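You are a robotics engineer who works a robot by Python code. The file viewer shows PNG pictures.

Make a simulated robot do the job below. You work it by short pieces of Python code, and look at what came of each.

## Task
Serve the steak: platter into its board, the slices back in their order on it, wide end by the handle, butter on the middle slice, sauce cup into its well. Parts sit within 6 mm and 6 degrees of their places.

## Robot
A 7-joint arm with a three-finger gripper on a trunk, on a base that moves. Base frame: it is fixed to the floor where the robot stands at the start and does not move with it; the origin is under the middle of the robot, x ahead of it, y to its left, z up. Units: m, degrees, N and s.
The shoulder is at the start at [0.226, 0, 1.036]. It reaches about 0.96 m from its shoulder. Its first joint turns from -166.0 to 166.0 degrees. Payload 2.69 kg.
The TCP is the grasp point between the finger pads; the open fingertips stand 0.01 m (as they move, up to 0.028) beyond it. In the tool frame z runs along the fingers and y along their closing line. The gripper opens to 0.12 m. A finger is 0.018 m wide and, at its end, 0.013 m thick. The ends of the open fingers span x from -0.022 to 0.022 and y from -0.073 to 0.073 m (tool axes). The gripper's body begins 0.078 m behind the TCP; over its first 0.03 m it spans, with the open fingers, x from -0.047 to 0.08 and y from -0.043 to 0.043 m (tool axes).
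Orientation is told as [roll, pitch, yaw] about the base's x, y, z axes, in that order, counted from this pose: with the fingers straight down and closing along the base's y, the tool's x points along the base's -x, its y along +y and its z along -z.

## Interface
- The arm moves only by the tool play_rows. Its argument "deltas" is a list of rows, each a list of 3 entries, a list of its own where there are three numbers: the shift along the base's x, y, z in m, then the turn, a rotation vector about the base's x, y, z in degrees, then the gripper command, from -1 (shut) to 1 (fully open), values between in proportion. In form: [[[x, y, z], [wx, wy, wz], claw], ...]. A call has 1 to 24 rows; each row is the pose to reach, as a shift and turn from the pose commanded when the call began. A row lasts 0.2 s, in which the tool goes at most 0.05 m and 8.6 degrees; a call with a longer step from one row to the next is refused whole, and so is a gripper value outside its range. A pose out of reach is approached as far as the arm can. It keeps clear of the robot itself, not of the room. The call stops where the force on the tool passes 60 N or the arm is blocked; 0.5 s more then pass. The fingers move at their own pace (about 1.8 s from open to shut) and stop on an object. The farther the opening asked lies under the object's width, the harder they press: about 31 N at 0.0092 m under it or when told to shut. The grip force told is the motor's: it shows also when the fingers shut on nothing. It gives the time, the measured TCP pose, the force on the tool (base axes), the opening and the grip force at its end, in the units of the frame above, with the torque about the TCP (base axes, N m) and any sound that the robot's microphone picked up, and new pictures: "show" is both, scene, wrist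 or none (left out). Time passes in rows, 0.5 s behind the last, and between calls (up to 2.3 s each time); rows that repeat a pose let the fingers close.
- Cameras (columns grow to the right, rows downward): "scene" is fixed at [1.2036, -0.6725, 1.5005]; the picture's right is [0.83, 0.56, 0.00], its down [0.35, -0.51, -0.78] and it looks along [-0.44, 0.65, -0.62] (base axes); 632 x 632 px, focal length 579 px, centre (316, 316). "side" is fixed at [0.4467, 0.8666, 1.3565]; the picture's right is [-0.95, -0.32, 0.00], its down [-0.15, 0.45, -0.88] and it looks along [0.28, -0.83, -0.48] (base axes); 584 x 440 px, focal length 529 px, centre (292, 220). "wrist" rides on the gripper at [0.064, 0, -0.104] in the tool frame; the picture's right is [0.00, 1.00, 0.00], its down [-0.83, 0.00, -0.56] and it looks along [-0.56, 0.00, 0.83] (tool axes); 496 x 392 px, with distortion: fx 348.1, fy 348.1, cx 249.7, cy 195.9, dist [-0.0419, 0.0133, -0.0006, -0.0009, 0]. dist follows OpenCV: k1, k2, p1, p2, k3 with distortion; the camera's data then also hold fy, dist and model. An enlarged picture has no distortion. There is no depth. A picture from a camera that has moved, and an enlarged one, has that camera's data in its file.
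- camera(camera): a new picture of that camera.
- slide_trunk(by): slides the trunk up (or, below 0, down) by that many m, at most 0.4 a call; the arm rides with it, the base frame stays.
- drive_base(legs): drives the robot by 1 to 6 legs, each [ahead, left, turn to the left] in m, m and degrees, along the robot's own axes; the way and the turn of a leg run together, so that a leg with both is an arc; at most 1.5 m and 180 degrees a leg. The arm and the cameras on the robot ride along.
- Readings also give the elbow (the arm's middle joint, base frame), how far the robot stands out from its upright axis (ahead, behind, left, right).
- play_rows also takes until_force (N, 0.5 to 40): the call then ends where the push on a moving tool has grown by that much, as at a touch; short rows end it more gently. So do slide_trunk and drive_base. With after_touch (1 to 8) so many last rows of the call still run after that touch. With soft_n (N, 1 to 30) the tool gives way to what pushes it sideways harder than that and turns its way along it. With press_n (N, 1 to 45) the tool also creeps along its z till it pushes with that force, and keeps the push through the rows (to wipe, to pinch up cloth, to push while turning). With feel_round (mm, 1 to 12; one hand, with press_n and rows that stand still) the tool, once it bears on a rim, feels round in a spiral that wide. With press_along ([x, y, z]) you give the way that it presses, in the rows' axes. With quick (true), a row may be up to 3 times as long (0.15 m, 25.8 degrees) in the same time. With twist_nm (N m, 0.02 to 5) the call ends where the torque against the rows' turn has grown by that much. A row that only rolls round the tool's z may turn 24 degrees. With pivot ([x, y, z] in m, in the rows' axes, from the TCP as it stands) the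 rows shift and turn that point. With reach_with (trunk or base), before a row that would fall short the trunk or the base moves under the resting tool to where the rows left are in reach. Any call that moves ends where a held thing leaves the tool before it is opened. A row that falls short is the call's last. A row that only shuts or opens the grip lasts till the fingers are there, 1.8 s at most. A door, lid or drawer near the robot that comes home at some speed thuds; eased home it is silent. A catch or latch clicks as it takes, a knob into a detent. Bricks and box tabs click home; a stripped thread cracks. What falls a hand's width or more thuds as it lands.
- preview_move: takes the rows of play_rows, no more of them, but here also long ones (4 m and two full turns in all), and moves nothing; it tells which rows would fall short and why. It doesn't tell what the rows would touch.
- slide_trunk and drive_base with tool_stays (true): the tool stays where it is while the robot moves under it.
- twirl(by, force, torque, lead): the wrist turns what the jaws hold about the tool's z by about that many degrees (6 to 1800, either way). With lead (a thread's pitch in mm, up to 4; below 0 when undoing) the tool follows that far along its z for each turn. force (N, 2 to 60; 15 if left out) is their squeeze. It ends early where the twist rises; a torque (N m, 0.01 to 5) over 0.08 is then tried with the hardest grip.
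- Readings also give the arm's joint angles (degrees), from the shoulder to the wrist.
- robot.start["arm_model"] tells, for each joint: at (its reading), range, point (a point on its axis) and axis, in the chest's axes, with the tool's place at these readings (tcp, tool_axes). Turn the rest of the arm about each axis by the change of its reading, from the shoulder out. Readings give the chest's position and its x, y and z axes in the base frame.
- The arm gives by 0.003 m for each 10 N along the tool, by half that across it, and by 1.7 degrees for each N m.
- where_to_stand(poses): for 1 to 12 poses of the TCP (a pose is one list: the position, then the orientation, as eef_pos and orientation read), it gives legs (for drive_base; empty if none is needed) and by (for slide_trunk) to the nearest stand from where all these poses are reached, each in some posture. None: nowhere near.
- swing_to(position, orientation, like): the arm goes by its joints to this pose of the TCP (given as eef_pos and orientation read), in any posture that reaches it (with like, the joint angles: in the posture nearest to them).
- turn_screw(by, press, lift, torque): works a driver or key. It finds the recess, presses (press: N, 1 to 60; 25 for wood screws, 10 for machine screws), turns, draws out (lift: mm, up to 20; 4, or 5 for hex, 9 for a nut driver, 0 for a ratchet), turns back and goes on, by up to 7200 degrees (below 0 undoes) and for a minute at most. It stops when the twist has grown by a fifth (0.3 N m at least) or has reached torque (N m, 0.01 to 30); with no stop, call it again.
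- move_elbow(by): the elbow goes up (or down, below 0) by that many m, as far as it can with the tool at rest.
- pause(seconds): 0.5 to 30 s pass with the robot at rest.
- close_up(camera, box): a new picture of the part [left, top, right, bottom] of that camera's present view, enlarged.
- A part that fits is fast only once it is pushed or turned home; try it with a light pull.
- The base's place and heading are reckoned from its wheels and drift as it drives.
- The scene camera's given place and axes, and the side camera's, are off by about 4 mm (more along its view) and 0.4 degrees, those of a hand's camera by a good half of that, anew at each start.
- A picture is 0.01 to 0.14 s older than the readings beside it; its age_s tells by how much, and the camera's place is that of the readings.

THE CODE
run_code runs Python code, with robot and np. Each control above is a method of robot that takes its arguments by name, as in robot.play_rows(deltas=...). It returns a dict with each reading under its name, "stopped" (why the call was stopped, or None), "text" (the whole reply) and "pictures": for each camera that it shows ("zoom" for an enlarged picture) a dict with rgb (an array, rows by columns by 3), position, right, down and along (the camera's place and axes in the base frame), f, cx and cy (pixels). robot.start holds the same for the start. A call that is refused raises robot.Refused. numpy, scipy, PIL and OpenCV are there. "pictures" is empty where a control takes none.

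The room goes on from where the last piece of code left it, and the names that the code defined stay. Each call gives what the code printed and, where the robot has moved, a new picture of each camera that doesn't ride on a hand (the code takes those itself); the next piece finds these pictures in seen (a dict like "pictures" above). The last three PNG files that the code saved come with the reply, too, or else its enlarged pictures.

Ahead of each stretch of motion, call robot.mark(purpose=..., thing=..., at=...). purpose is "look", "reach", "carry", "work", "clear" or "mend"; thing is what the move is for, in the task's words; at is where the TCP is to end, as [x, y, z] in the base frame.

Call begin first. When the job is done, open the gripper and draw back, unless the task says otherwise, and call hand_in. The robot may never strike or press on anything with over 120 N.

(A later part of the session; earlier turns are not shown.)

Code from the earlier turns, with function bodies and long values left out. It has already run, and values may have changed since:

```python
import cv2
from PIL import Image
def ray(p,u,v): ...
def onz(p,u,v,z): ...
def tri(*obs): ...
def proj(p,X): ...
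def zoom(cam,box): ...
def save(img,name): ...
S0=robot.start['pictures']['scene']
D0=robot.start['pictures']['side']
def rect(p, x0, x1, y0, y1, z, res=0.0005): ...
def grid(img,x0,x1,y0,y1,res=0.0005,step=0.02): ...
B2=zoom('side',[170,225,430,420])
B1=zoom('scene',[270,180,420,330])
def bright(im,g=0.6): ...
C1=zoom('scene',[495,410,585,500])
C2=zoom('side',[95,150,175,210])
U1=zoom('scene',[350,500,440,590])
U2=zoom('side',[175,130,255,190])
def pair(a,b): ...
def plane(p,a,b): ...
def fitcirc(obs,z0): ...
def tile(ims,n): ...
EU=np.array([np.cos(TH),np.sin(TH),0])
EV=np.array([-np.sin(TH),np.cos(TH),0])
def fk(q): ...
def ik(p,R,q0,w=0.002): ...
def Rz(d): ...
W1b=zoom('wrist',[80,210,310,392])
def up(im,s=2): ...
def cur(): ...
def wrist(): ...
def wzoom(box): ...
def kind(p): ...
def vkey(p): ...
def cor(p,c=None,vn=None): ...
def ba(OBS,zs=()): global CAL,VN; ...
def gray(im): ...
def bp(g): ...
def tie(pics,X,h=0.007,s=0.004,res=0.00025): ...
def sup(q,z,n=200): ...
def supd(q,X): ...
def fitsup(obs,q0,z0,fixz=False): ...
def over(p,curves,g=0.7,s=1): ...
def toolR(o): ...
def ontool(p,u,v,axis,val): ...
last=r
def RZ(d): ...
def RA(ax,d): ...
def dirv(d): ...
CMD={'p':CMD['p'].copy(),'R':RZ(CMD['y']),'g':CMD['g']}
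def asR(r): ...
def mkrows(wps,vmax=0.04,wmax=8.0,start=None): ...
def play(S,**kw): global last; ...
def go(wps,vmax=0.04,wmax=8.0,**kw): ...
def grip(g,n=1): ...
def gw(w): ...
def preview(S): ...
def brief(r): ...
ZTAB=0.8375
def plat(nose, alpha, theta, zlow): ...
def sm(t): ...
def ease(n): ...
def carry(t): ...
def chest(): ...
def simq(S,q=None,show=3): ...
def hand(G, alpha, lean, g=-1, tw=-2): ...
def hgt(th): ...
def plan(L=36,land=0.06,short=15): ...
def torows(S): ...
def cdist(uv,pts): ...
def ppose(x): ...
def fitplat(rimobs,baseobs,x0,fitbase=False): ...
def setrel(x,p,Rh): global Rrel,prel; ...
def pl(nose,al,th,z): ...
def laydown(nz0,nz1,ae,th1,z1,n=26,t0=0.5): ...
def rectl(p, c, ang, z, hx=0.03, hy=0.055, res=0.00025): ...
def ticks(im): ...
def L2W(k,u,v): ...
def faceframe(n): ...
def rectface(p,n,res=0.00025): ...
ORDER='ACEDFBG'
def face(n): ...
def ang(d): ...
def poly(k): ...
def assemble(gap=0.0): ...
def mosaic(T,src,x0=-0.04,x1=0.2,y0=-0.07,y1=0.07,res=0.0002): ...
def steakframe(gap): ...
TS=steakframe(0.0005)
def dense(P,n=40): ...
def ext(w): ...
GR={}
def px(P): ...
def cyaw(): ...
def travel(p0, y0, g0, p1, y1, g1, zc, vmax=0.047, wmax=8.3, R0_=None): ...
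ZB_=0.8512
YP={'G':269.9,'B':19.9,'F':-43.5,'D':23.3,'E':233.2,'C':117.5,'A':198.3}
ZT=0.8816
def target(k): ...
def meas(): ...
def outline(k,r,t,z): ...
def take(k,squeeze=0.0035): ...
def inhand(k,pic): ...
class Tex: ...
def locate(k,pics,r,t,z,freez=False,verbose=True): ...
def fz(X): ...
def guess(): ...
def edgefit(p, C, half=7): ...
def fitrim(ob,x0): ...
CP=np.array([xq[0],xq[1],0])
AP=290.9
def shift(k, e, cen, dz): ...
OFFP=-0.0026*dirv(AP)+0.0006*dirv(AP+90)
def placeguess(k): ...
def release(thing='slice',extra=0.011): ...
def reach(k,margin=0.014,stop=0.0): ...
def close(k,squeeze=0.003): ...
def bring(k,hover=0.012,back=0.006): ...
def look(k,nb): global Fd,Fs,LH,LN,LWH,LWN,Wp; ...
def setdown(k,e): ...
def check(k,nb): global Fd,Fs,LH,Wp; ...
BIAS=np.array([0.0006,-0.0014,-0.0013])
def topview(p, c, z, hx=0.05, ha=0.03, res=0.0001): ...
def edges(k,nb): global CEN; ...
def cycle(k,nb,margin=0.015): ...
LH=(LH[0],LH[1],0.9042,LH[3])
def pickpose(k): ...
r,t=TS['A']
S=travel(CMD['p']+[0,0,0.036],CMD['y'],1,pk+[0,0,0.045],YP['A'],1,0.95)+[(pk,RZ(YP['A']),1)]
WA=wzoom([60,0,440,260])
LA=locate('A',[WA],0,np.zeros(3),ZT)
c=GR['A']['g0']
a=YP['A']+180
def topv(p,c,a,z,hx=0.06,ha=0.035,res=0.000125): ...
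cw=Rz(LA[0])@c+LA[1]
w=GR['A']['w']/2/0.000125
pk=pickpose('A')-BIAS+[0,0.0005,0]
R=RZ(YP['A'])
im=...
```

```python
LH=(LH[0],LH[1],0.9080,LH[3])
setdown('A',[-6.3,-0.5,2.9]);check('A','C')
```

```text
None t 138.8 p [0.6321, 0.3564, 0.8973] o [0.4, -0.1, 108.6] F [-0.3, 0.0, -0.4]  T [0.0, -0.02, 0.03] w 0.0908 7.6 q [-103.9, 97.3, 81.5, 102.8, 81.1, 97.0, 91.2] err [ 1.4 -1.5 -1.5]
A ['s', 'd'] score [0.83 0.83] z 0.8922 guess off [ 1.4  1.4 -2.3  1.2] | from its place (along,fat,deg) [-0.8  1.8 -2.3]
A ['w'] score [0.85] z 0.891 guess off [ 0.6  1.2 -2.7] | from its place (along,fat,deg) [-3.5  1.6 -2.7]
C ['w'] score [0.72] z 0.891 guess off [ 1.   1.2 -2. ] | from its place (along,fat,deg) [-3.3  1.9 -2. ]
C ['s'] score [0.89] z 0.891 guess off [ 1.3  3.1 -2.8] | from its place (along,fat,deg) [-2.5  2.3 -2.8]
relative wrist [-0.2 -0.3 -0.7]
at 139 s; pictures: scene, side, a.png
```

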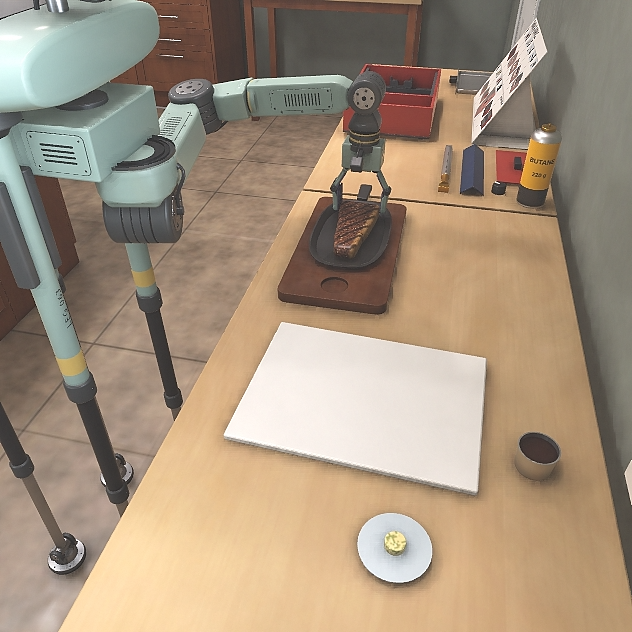

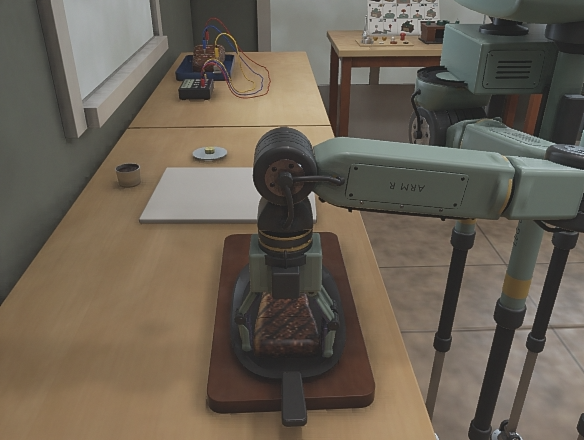

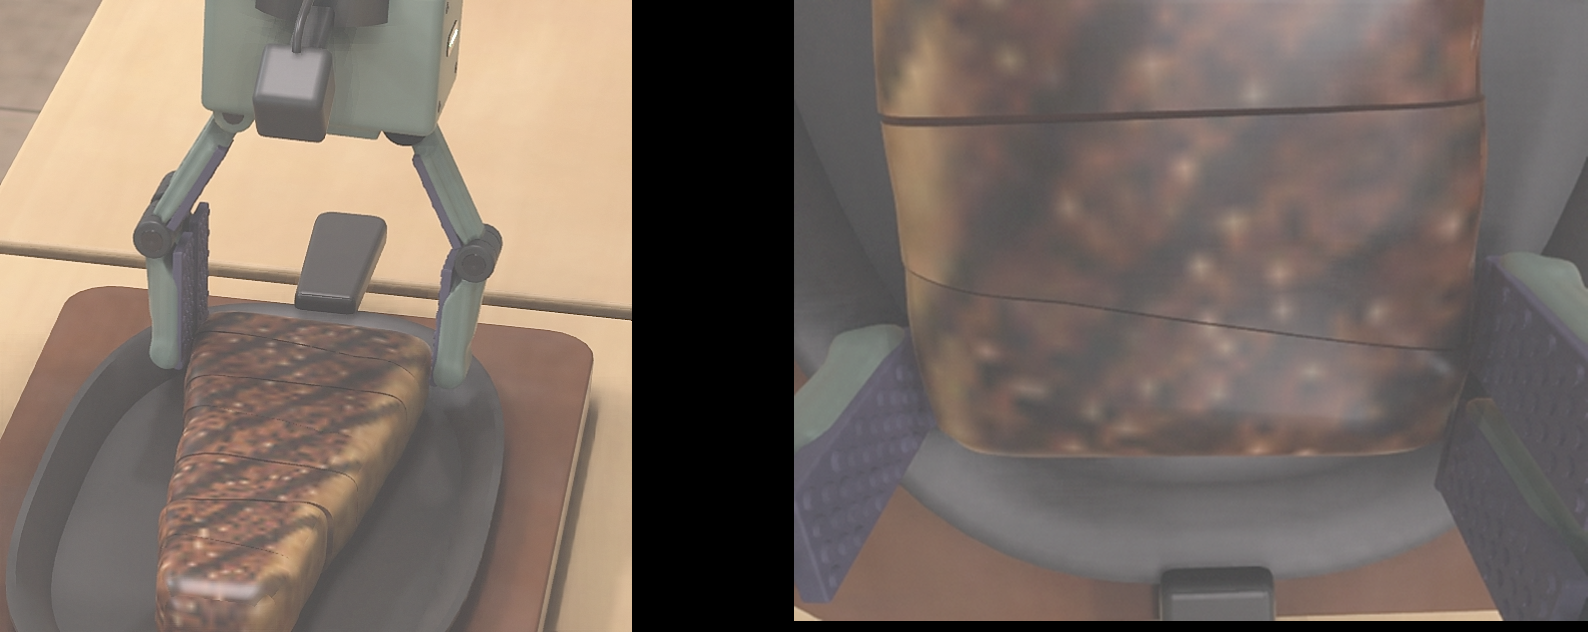

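```python
print(fitcirc([(cor(U1),[(243,280),(315,220),(395,295),(322,355)]),(cor(U2),[(849-632,138),(921-632,134),(885-632,122),(885-632,149)])],0.86))
print(fitcirc([(cor(U1),[(52,310),(290,91),(578,360),(340,579)]),(cor(U2),[(761-632,174),(1012-632,162),(900-632,122),(860-632,212)])],0.85))
release(extra=0.010)
pb=np.array([1.069,-0.317,0.8790]);robot.mark(purpose='reach',thing='butter',at=[float(v) for v in pb])
g0=CMD['g'];g1=gw(0.046);p0=CMD['p'].copy();p1=p0+[0,0,0.036];yb=CMD['y']
S=[(p0+[0,0,0.014],CMD['R'],g0),(p1,CMD['R'],g0)]+travel(p1,yb,g0,pb-BIAS+[0,0,0.04],yb,g1,0.955)+[(pb-BIAS+[0,0,0.03],RZ(yb),g1)]
play(S)
WB=wzoom([150,20,350,190]);Bs,Bd=fz(pb)
def circ(c,r,z,n=40): return sup([c[0],c[1],0,r,r,2],z,n)
save(tile([over(WB,[circ(pb,0.013,0.860),circ(pb,0.013,0.848)],.8,1),bright(Bs['rgb'],.9),bright(Bd['rgb'],.7)],3),'a.png')
Q2=zoom('side',[215,245,365,385]);save(up(bright(Q2['rgb'],.6),1.6),'b.png')
for k in ORDER: locate(k,[Q2],*target(k),0.8917)
```

```text
(array([ 1.069 , -0.3172,  0.8605,  0.0129]), np.float64(0.0007176733227821485))
(array([ 1.0691, -0.3171,  0.8489,  0.0447]), np.float64(0.00035425266343470235))
None t 139.3 p [0.6321, 0.3564, 0.8973] o [0.4, -0.2, 108.0] F [-0.2, 0.1, 0.8] [-0.3, -0.07, -0.06] T [0.01, -0.01, -0.01] w 0.1005 0.3 q [-103.9, 97.2, 81.4, 102.8, 81.1, 97.0, 91.7] err [ 1.4 -1.5 -1.5]
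None t 144.3 p [1.0678, -0.3177, 0.9086] o [0.2, -0.3, 108.0] F [-0.2, -0.1, 0.1]  T [-0.02, -0.01, 0.0] w 0.0464 0.1 q [4.8, 105.5, 95.5, 67.3, 73.4, 91.5, 20.1] err [-0.6 -2.1 -1.7]
A ['d'] score [0.89] z 0.8917 guess off [ 1.2  1.1 -2.5] | from its place (along,fat,deg) [-0.6  1.5 -2.5]
C ['d'] score [0.77] z 0.8917 guess off [ 1.4  1.7 -1.5] | from its place (along,fat,deg) [-1.1  1.9 -1.5]
E ['d'] score [0.98] z 0.8917 guess off [-1.3  0.8 -2.3] | from its place (along,fat,deg) [-1.2 -0.9 -2.3]
D ['d'] score [0.97] z 0.8917 guess off [ 0.4  0.9 -1.2] | from its place (along,fat,deg) [-0.7  0.7 -1.2]
F ['d'] score [0.99] z 0.8917 guess off [0.1 0.5 0. ] | from its place (along,fat,deg) [-0.4  0.2  0. ]
B ['d'] score [0.98] z 0.8917 guess off [ 1.  -0.1 -0.7] | from its place (along,fat,deg) [ 0.5  0.9 -0.7]
G ['d'] score [0.98] z 0.8917 guess off [ 0.2 -0.1  0.9] | from its place (along,fat,deg) [0.2 0.1 0.9]
at 144 s; pictures: scene, side, a.png, b.png
```

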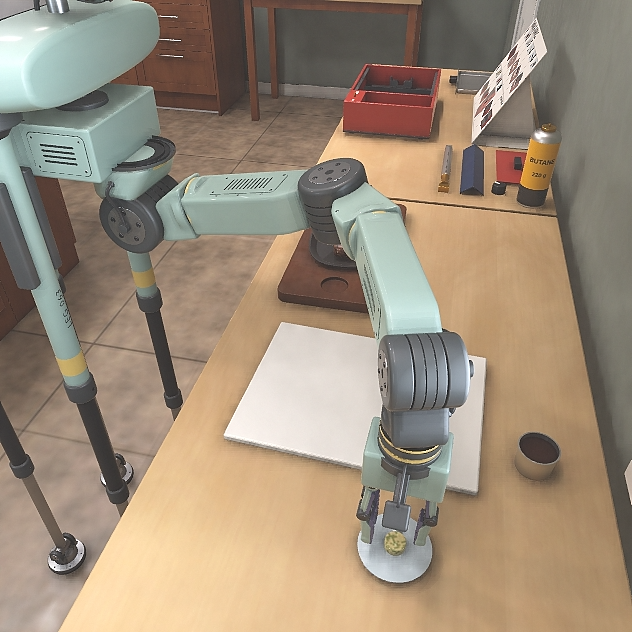

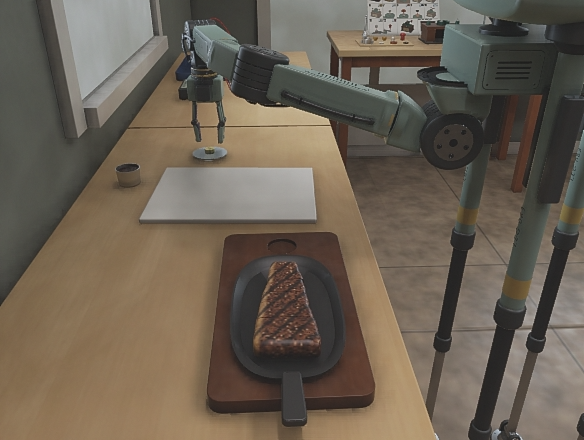

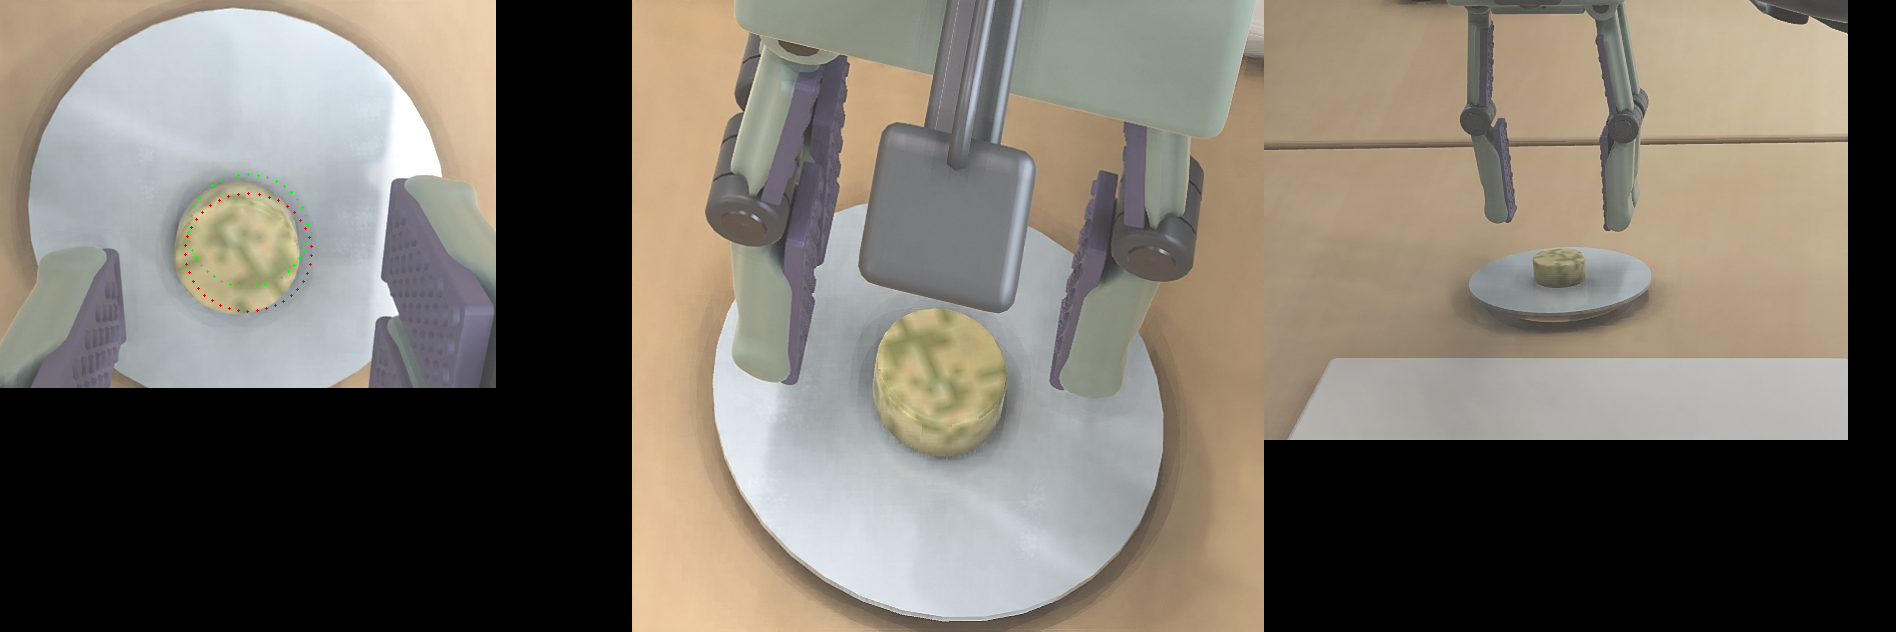

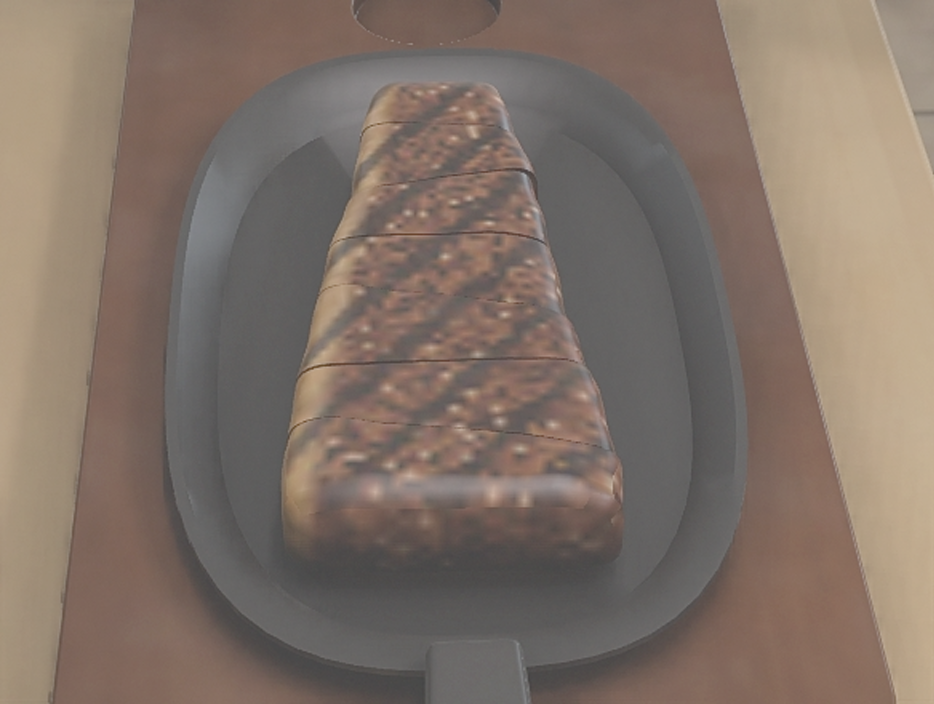

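```python
pq=pb-BIAS+0.003*dirv(18)+0.001*dirv(108)+[0,0,0.0004];R=RZ(yb)
play([(pq+[0,0,h],R,gw(0.042)) for h in (0.017,0.006,0.0)])
grip(gw(0.0238))
WB2=wzoom([170,70,330,220]);hb=np.array(last['eef_pos']);cb=CMD['p'].copy()
Bs,Bd=fz(pb);save(tile([bright(WB2['rgb'],.9),bright(Bs['rgb'],.9)],2),'b.png')
rD,tD,_,_=locate('D',[Q2],*target('D'),0.8917)
PD=poly('D')@Rz(rD).T+tD;M=cv2.moments((PD[:,:2]*1000).astype(np.float32));cD=np.array([M['m10'],M['m01'],0])/M['m00']/1000
print('D centre',cD,(cD-CP)@dirv(AP),(cD-CP)@dirv(AP+90))
```

```text
None t 145.3 p [1.071, -0.3156, 0.8791] o [0.2, -0.3, 108.0] F [0.5, 0.2, 0.6]  T [0.0, -0.02, -0.04] w 0.042 0.0 q [4.4, 103.3, 96.8, 68.3, 75.0, 89.1, 19.9] err [ 0.1 -1.9 -1.6]
None t 146.2 p [1.0715, -0.3153, 0.8791] o [0.2, -0.3, 108.0] F [-0.7, 0.1, -0.1] [0.09, 0.09, 0.05] T [-0.01, 0.01, 0.02] w 0.0248 11.2 q [4.4, 103.3, 96.8, 68.2, 74.9, 89.2, 20.0] err [ 0.6 -1.6 -1.6]
D ['d'] score [0.97] z 0.8917 guess off [ 0.4  0.9 -1.2] | from its place (along,fat,deg) [-0.7  0.7 -1.2]
D centre [0.6601 0.2718 0.    ] -0.002858540639499643 0.0003815534561457842
at 146 s; pictures: scene, side, b.png
```

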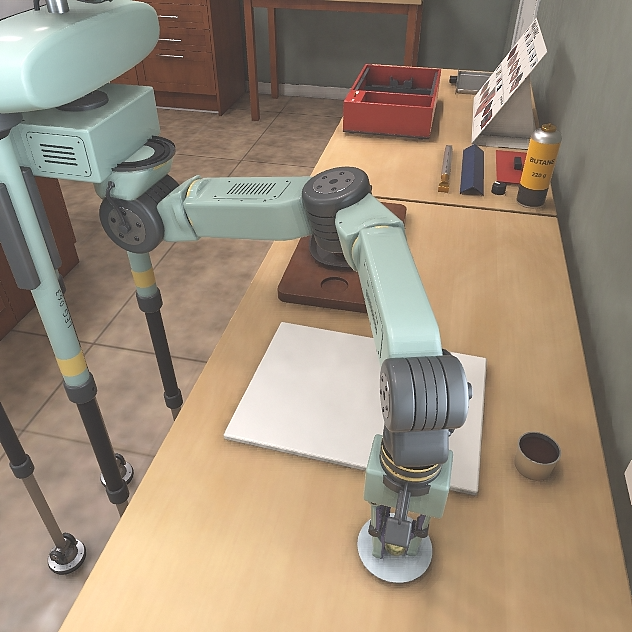

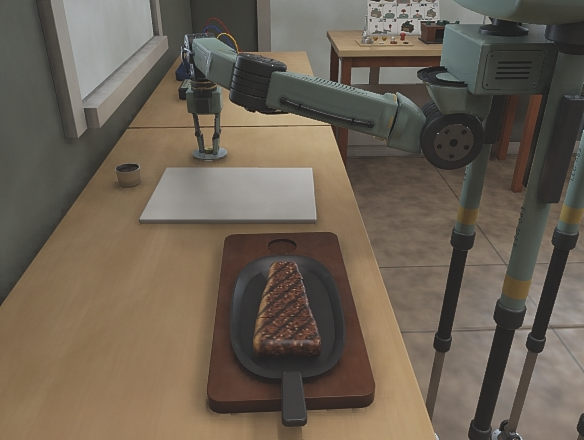

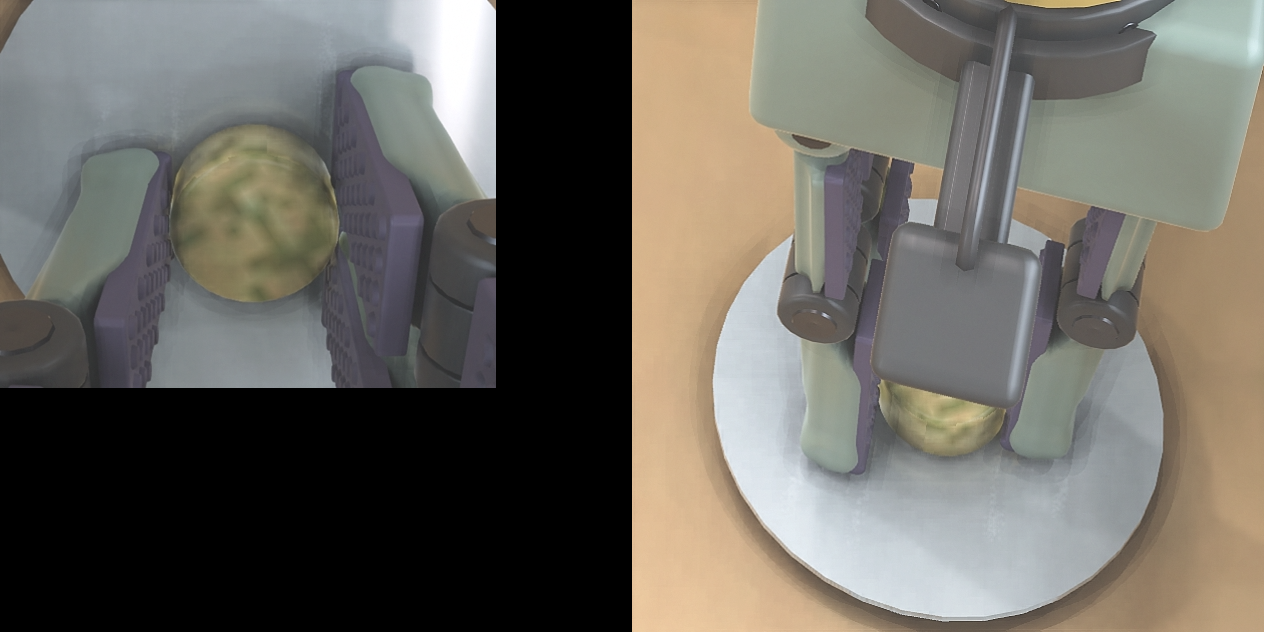

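```python
cB=CP-0.0024*dirv(AP)+0.0009*dirv(AP+90)
pp=cB+OFFP-BIAS;pp[2]=cb[2]+(0.8916-0.8489)
robot.mark(purpose='carry',thing='butter',at=[round(float(v),3) for v in pp])
g=CMD['g'];p0=CMD['p'].copy();p1=p0+[0,0,0.035]
play([(p0+[0,0,0.013],R,g),(p1,R,g)]+travel(p1,yb,g,pp+[0,0,0.026],yb,g,0.96)+[(pp+[0,0,0.016],R,g),(pp+[0,0,0.010],R,g)])
Fs,Fd=fz(pp-[0,0,0.02]);Wp=wzoom([80,0,420,250]);zb=0.8916+0.010
save(tile([over(Fs,[circ(cB,0.0129,zb+0.0116),circ(cB,0.0129,zb)],.7),over(Fd,[circ(cB,0.0129,zb+0.0116),circ(cB,0.0129,zb)],.6),bright(Wp['rgb'],.7)],3),'a.png')
```

```text
None t 151.0 p [0.6595, 0.2747, 0.9326] o [0.2, -0.3, 108.0] F [-0.5, 0.1, -0.7]  T [-0.02, -0.01, -0.02] w 0.0248 3.6 q [-103.6, 101.2, 76.4, 114.5, 74.3, 97.8, 78.4] err [-0.3 -0.9 -0.8]
at 151 s; pictures: scene, side, a.png
```

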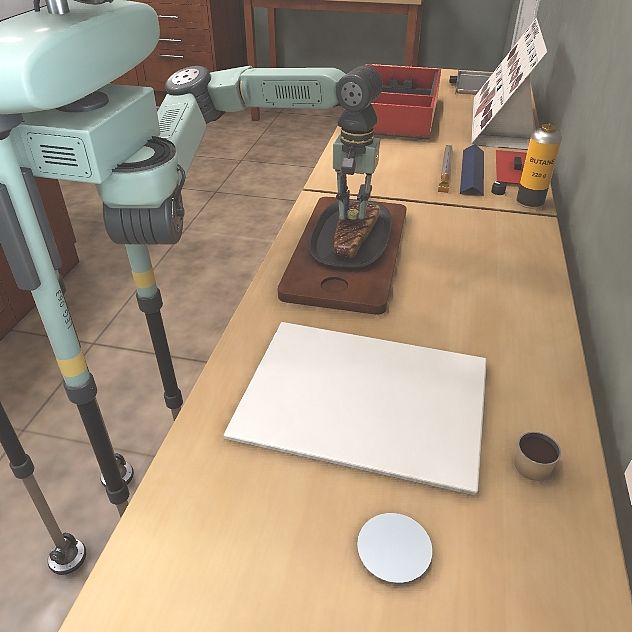

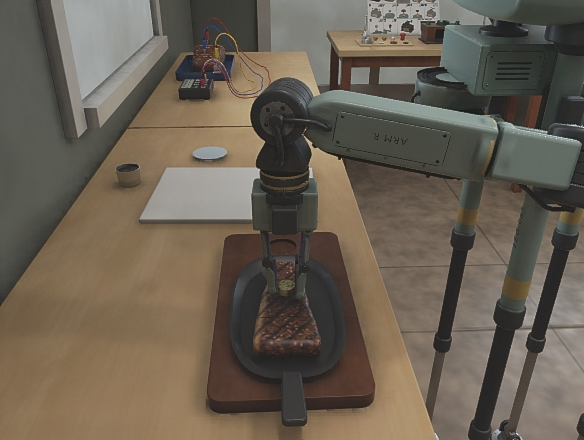

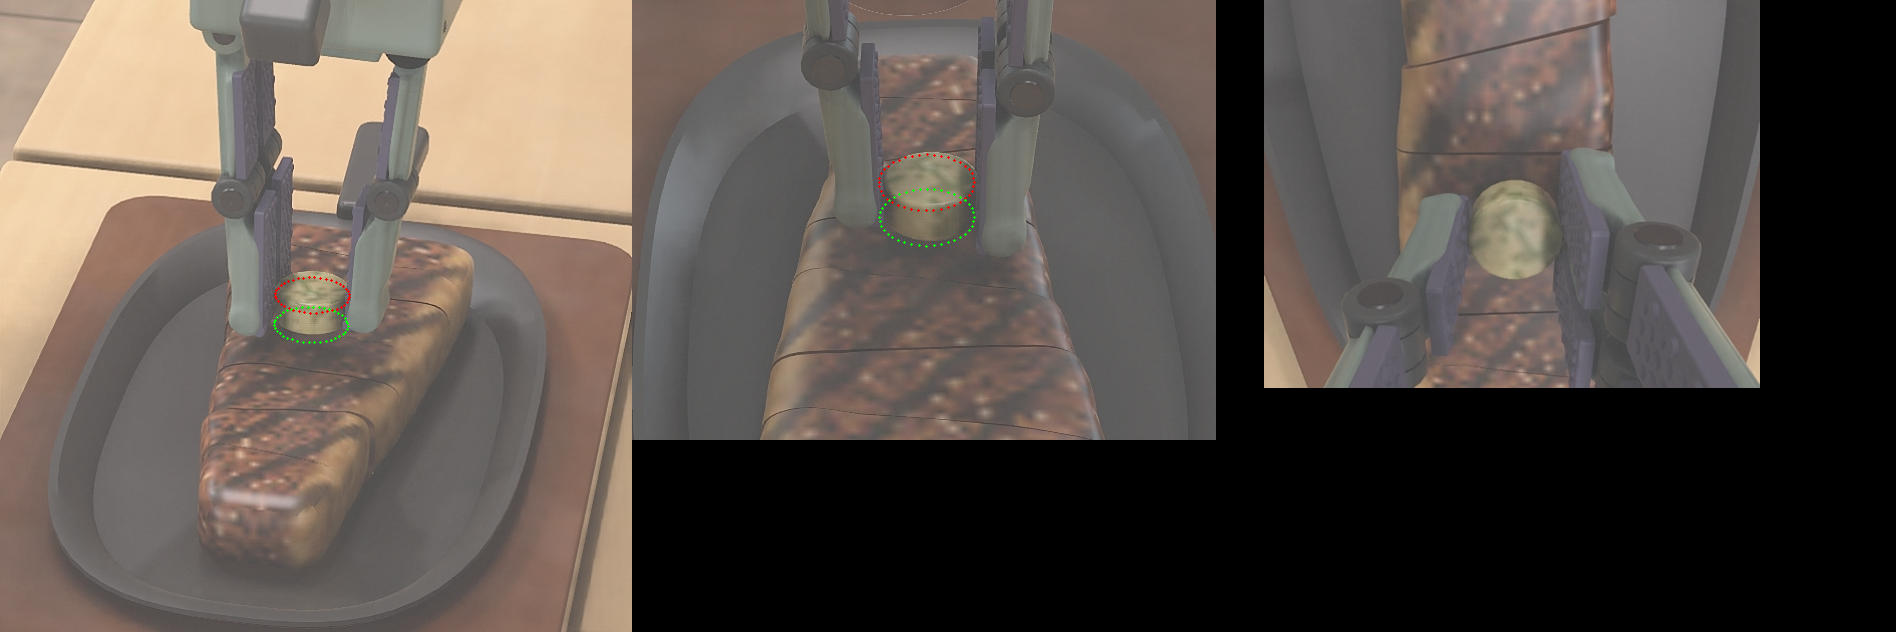

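```python
p2=CMD['p']+[0,0,-0.0117]+0.0004*dirv(AP)
play([(p2+[0,0,0.006],R,g),(p2+[0,0,0.002],R,g),(p2,R,g)])
Fs,Fd=fz(pp-[0,0,0.02]);zb=0.8916
save(tile([over(Fs,[circ(cB,0.0129,zb+0.0116),circ(cB,0.0129,zb)],.7),over(Fd,[circ(cB,0.0129,zb+0.0116),circ(cB,0.0129,zb)],.6)],2),'a.png')
xc,e=fitcirc([(cor(C1),[(160,233),(270,152),(464,300),(355,386),(400,202),(220,335)]),(cor(C2),[(779-632,143),(961-632,120),(890-632,98),(850-632,165)]),(cor(W1b),[(684/2,688/2),(758/2,645/2),(834/2,688/2)])],0.878);print('cup rim',xc,e)
for z in (0.8365,0.8375,0.8385): print(z,[np.round(np.hypot(*(onz(cor(C1),u,v,z)[:2]-xc[:2])),4) for u,v in [(140,385),(290,497),(200,470),(380,463)]])
print(fitcirc([(cor(B1),[(213,441),(272,407),(331,443),(272,476)]),(cor(B2),[(218,49),(252,31),(285,47),(252,66)])],0.86))
for yw in (108,60,30):
    pc=np.r_[xc[:2],0.882];S=travel(p2+[0,0,0.04],yb,1,pc+[0,0,0.05],yw,1,0.97)+[(pc,RZ(yw),1)];preview(S);print(np.round(simq(S,show=100)))
```

```text
None t 151.9 p [0.66, 0.2738, 0.9224] o [0.2, -0.3, 108.0] F [0.5, -0.3, 1.7]  T [0.08, 0.01, 0.01] w 0.0248 3.0 q [-103.7, 100.4, 77.5, 115.2, 75.4, 97.0, 78.1] err [ 0.1 -1.5  0.7]
cup rim [ 1.1716 -0.101   0.8791  0.0275] 0.0016203780108590138
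0.8365 [np.float64(0.0226), np.float64(0.022), np.float64(0.0224), np.float64(0.0242)]
0.8375 [np.float64(0.0228), np.float64(0.0227), np.float64(0.0232), np.float64(0.0242)]
0.8385 [np.float64(0.0231), np.float64(0.0235), np.float64(0.024), np.float64(0.0243)]
(array([0.7288, 0.0908, 0.8617, 0.0269]), np.float64(0.0005121978413018188))
every row is in reach
[ -2. 100.  98.  41.  77.  93.  53.]
every row is in reach
[ -2.  99.  94.  41.  81.  94. 101.]
every row is in reach
[ -2.  98.  92.  41.  83.  95. 130.]
at 152 s; pictures: scene, side, a.png
```

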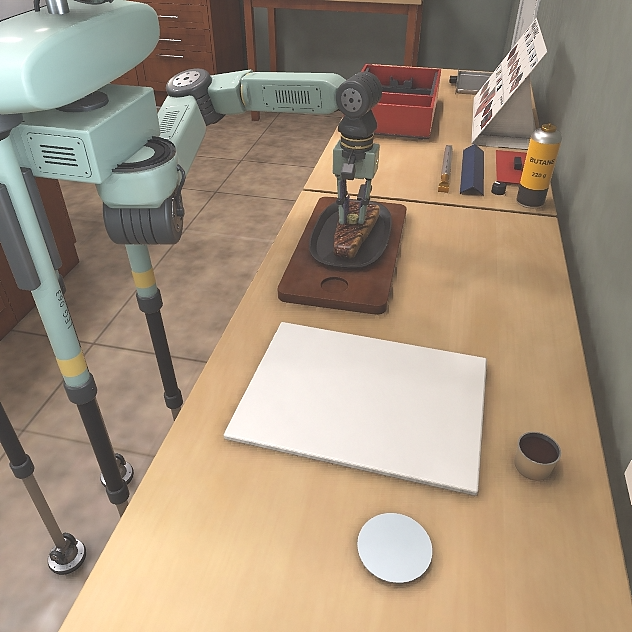

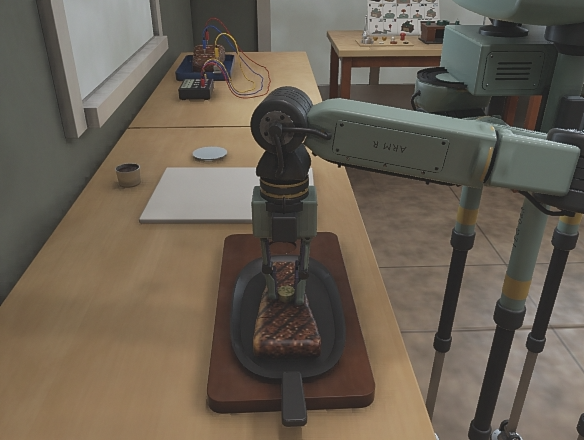

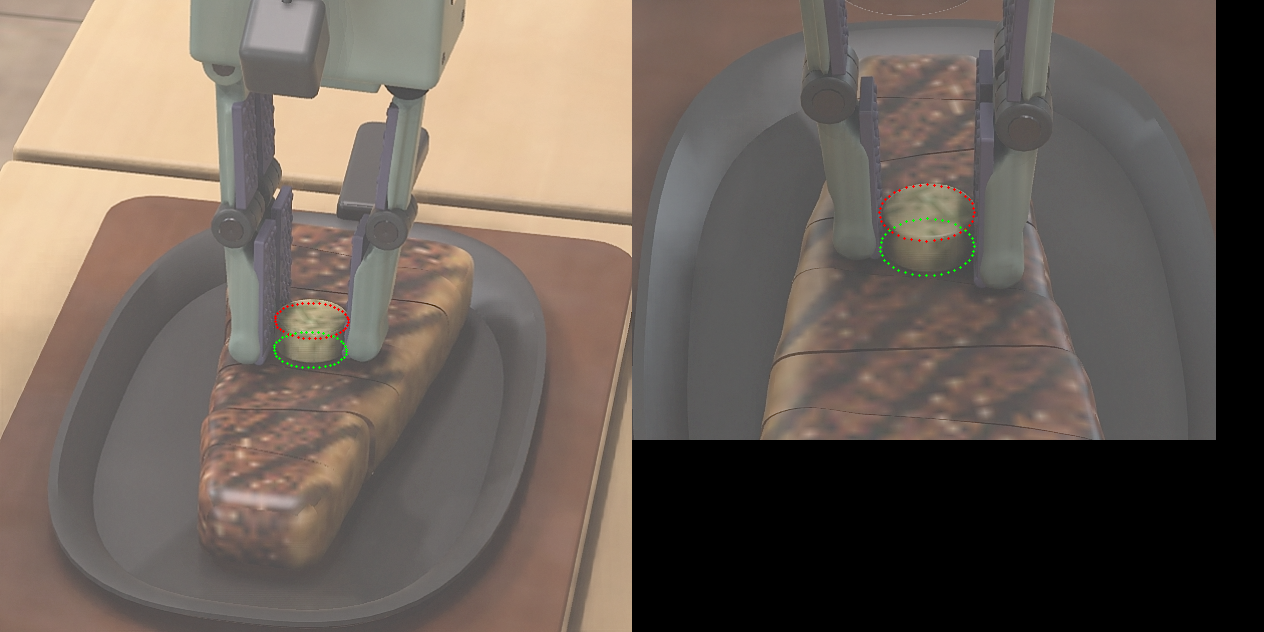

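```python
def onu(p,u,v,U):
    o,d=ray(cor(p),u,v);X=o+d*(U-o@EU)/(d@EU);return np.array([X@EU,X@EV,X[2]])
print('back edge',[onz(cor(D0),u,v,ZTAB)@EU for u,v in [(127,130),(0,303),(60,222)]],[onz(cor(S0),u,v,ZTAB)@EU for u,v in [(558,215),(622,600)]])
for U in (1.12,1.16,1.2): print(U,[onu(D0,u,v,U) for u,v in [(97,110),(86,128),(68,135)]])
print('cup u,v',xc[:3]@EU,xc[:3]@EV)
save(pair(bright(zoom('side',[0,0,240,200])['rgb'],.7),bright(zoom('scene',[470,380,632,632])['rgb'],.8)),'a.png')
```

```text
back edge [np.float64(1.1561496304984313), np.float64(1.168346329579802), np.float64(1.163350155436742)] [np.float64(1.1677479278528877), np.float64(1.148154281132543)]
1.12 [array([ 1.12  , -0.5505,  1.0044]), array([ 1.12  , -0.4585,  0.993 ]), array([ 1.12  , -0.3537,  1.0142])]
1.16 [array([ 1.16  , -0.674 ,  0.9677]), array([ 1.16  , -0.5725,  0.9552]), array([ 1.16  , -0.4569,  0.9786])]
1.2 [array([ 1.2   , -0.7976,  0.9311]), array([ 1.2   , -0.6865,  0.9173]), array([ 1.2   , -0.5601,  0.943 ])]
cup u,v 1.060288389399679 -0.5085927847952005
at 152 s; pictures: a.png
```

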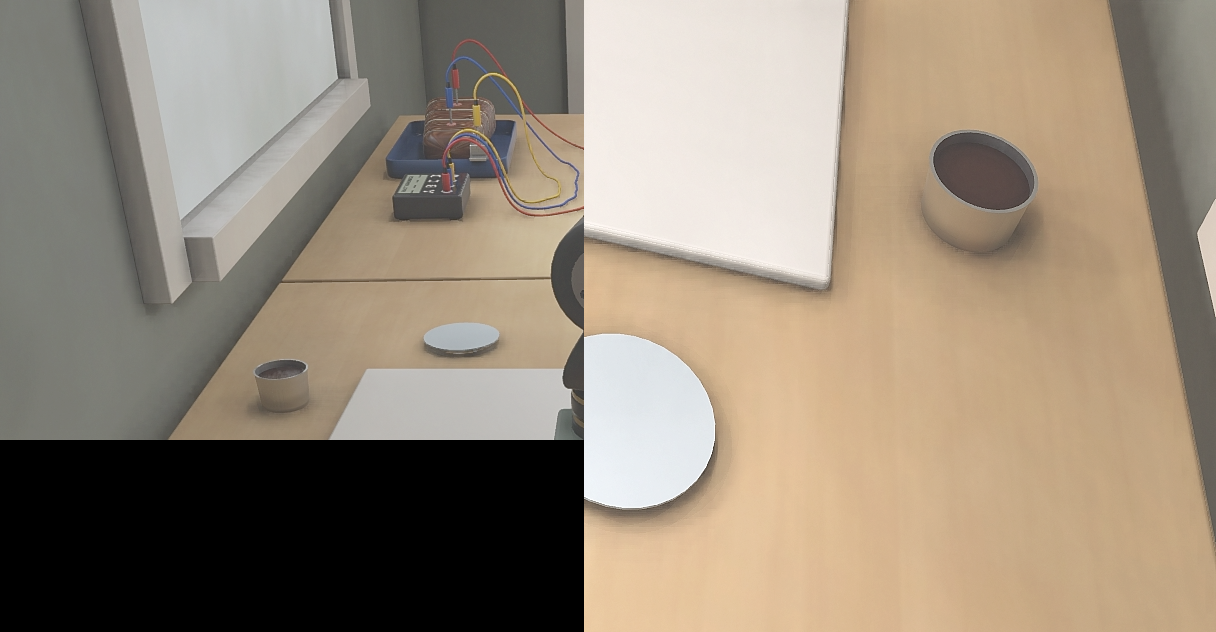

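```python
release('butter',extra=0.012)
pc=np.array([1.1725,-0.1005,0.8880]);robot.mark(purpose='reach',thing='sauce cup',at=[float(v) for v in pc])
g0=CMD['g'];g1=gw(0.074);p0=CMD['p'].copy();p1=p0+[0,0,0.028]
S=[(p0+[0,0,0.012],R,g0),(p1,R,g0)]+travel(p1,yb,g0,pc-BIAS+[0,0,0.045],yb,g1,0.96)+[(pc-BIAS+[0,0,0.034],R,g1)]
play(S)
WC=wzoom([110,0,390,220]);Cs,Cd=fz(pc)
save(tile([over(WC,[circ(xc,0.0275,0.8791)],.8,1),bright(Cs['rgb'],.9),bright(Cd['rgb'],.7)],3),'a.png')
Q2=zoom('side',[215,245,365,385]);save(over(Q2,[circ(cB,0.0129,0.8916+0.0116)],.6,2),'b.png')
```

```text
None t 152.4 p [0.6609, 0.274, 0.9206] o [0.2, -0.3, 108.0] F [-0.3, -0.4, -0.4] [-0.03, 0.13, 1.03] T [0.0, 0.01, 0.01] w 0.0368 0.1 q [-103.7, 100.4, 77.6, 115.3, 75.5, 96.9, 78.1] err [ 1.  -1.3 -1.1]
None t 156.7 p [1.1729, -0.1005, 0.9225] o [0.2, -0.2, 108.5] F [-0.2, 0.3, -0.1]  T [0.03, 0.01, -0.01] w 0.0736 0.1 q [1.4, 102.8, 97.5, 34.6, 76.6, 96.6, 55.4] err [ 1.  -1.4 -0.8]
at 157 s; pictures: scene, side, a.png, b.png
```

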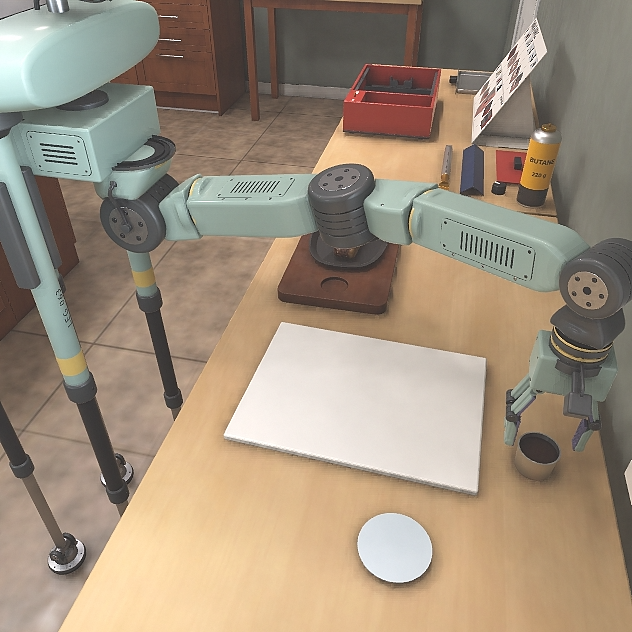

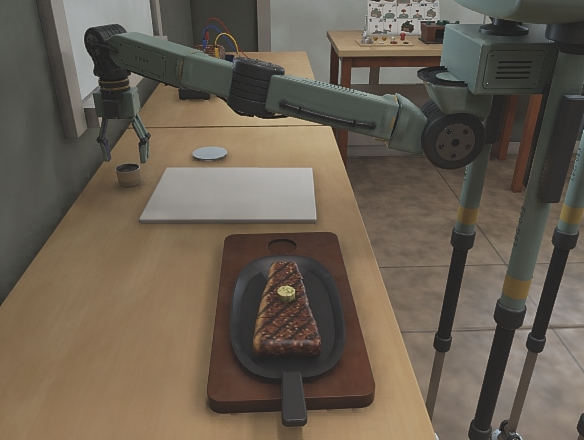

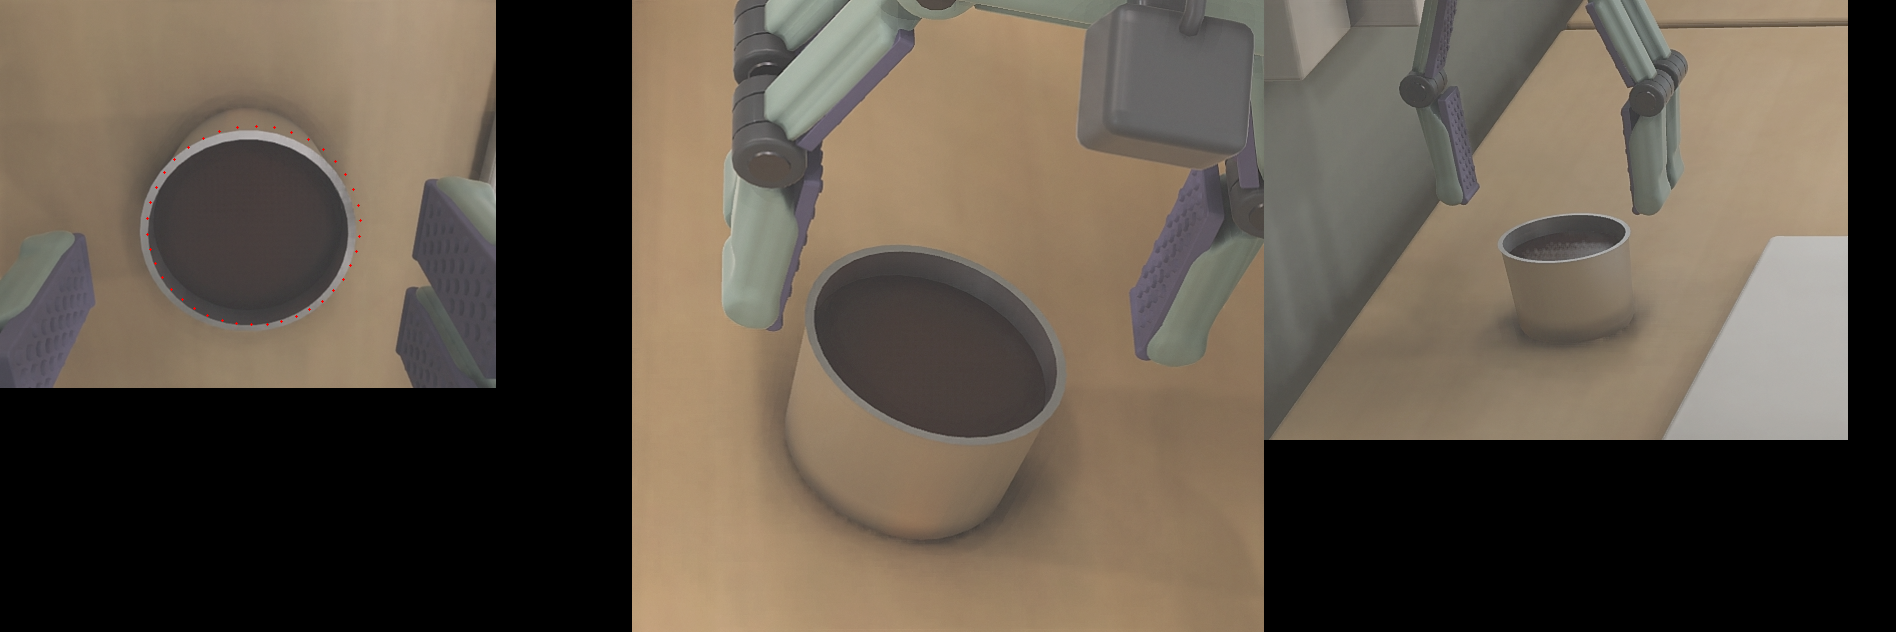

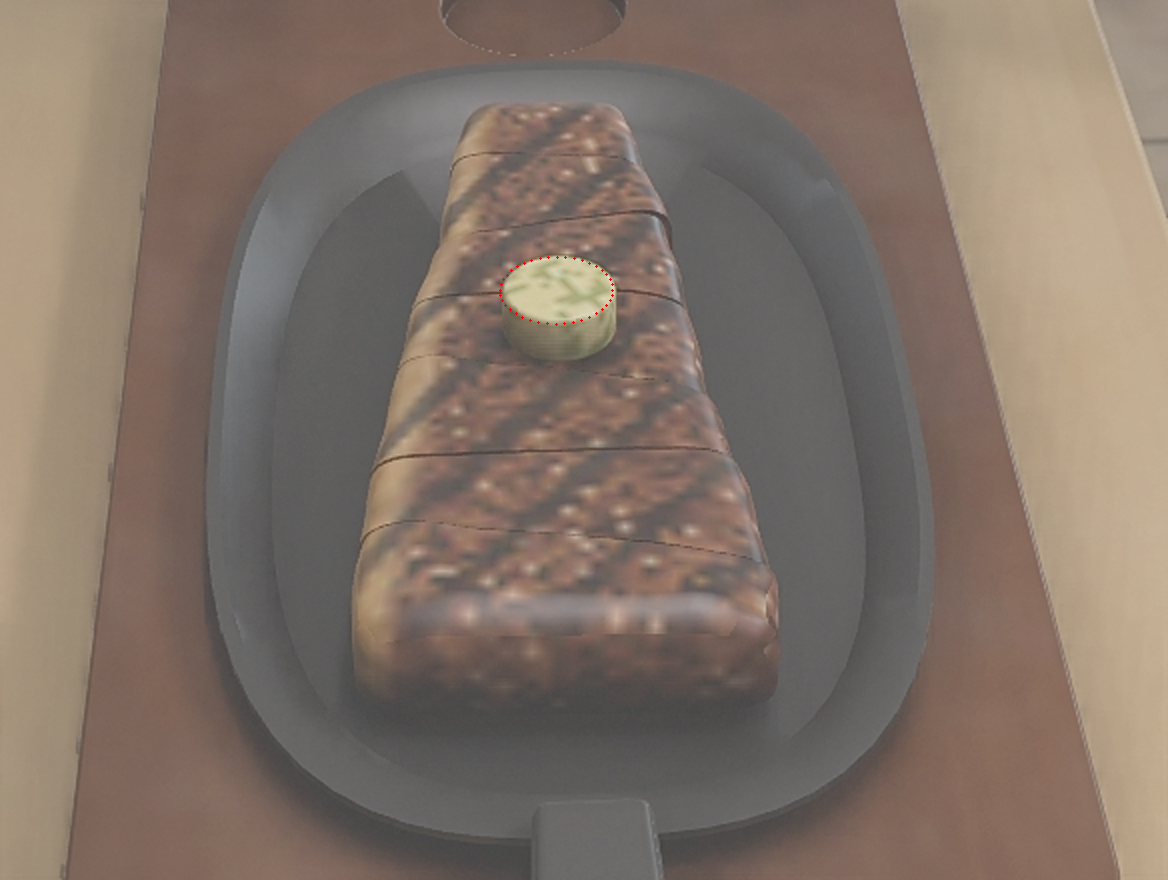

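```python
pq=pc-BIAS+[0,0.001,0]
play([(pq+[0,0,h],R,gw(0.071)) for h in (0.021,0.008,0.0)])
grip(gw(0.0510));cc=CMD['p'].copy()
WC2=wzoom([110,0,390,220]);Cs,Cd=fz(pc-[0,0,0.015]);save(tile([bright(WC2['rgb'],.8),bright(Cs['rgb'],.9)],2),'b.png')
WELL=np.array([0.7288,0.0908,0]);ZW=0.8537
if last['grasp_force']>6 and not last['stopped']:
    pp=WELL+0.6*OFFP-BIAS;pp[2]=cc[2]+(ZW-ZTAB)
    robot.mark(purpose='carry',thing='sauce cup',at=[round(float(v),3) for v in pp]);g=CMD['g']
    n=24;S=[]
    for i in range(1,n+1):
        t=i/n;u=np.clip((t-0.08)/0.92,0,1);e=sm(u);p=cc+(pp-cc)*e
        p[2]=cc[2]+0.048*sm(min(1,t/0.22))+(pp[2]+0.016-cc[2]-0.048)*sm(np.clip((t-0.75)/0.25,0,1));S.append((p,R,g))
    print(max(np.linalg.norm(b[0]-a[0]) for a,b in zip(S[:-1],S[1:])))
    play(S)
    Fs,Fd=fz(pp-[0,0,0.015]);Wp=wzoom([80,0,420,250]);zb=ZW+0.016
    cv=[circ(WELL,0.0275,zb+0.0416),circ(WELL,0.023,zb),circ(WELL,0.0269,0.8617)]
    save(tile([over(Fs,cv,.7),over(Fd,cv,.6),bright(Wp['rgb'],.7)],3),'a.png')
```

```text
None t 157.7 p [1.1724, -0.0983, 0.8887] o [0.2, -0.2, 108.0] F [-0.5, -0.2, 0.5]  T [0.0, 0.01, 0.0] w 0.0707 0.1 q [-0.8, 100.4, 98.0, 39.0, 77.3, 93.4, 53.9] err [ 0.5 -0.2 -0.6]
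None t 158.5 p [1.1715, -0.0995, 0.8882] o [0.2, -0.2, 107.9] F [0.3, -0.7, 1.5] [0.13, -0.15, 0.54] T [0.02, 0.02, -0.01] w 0.0537 5.4 q [-0.6, 100.5, 98.0, 38.8, 77.3, 93.5, 54.0] err [-0.4 -1.4 -1.1]
at 159 s; pictures: scene, side, b.png
```

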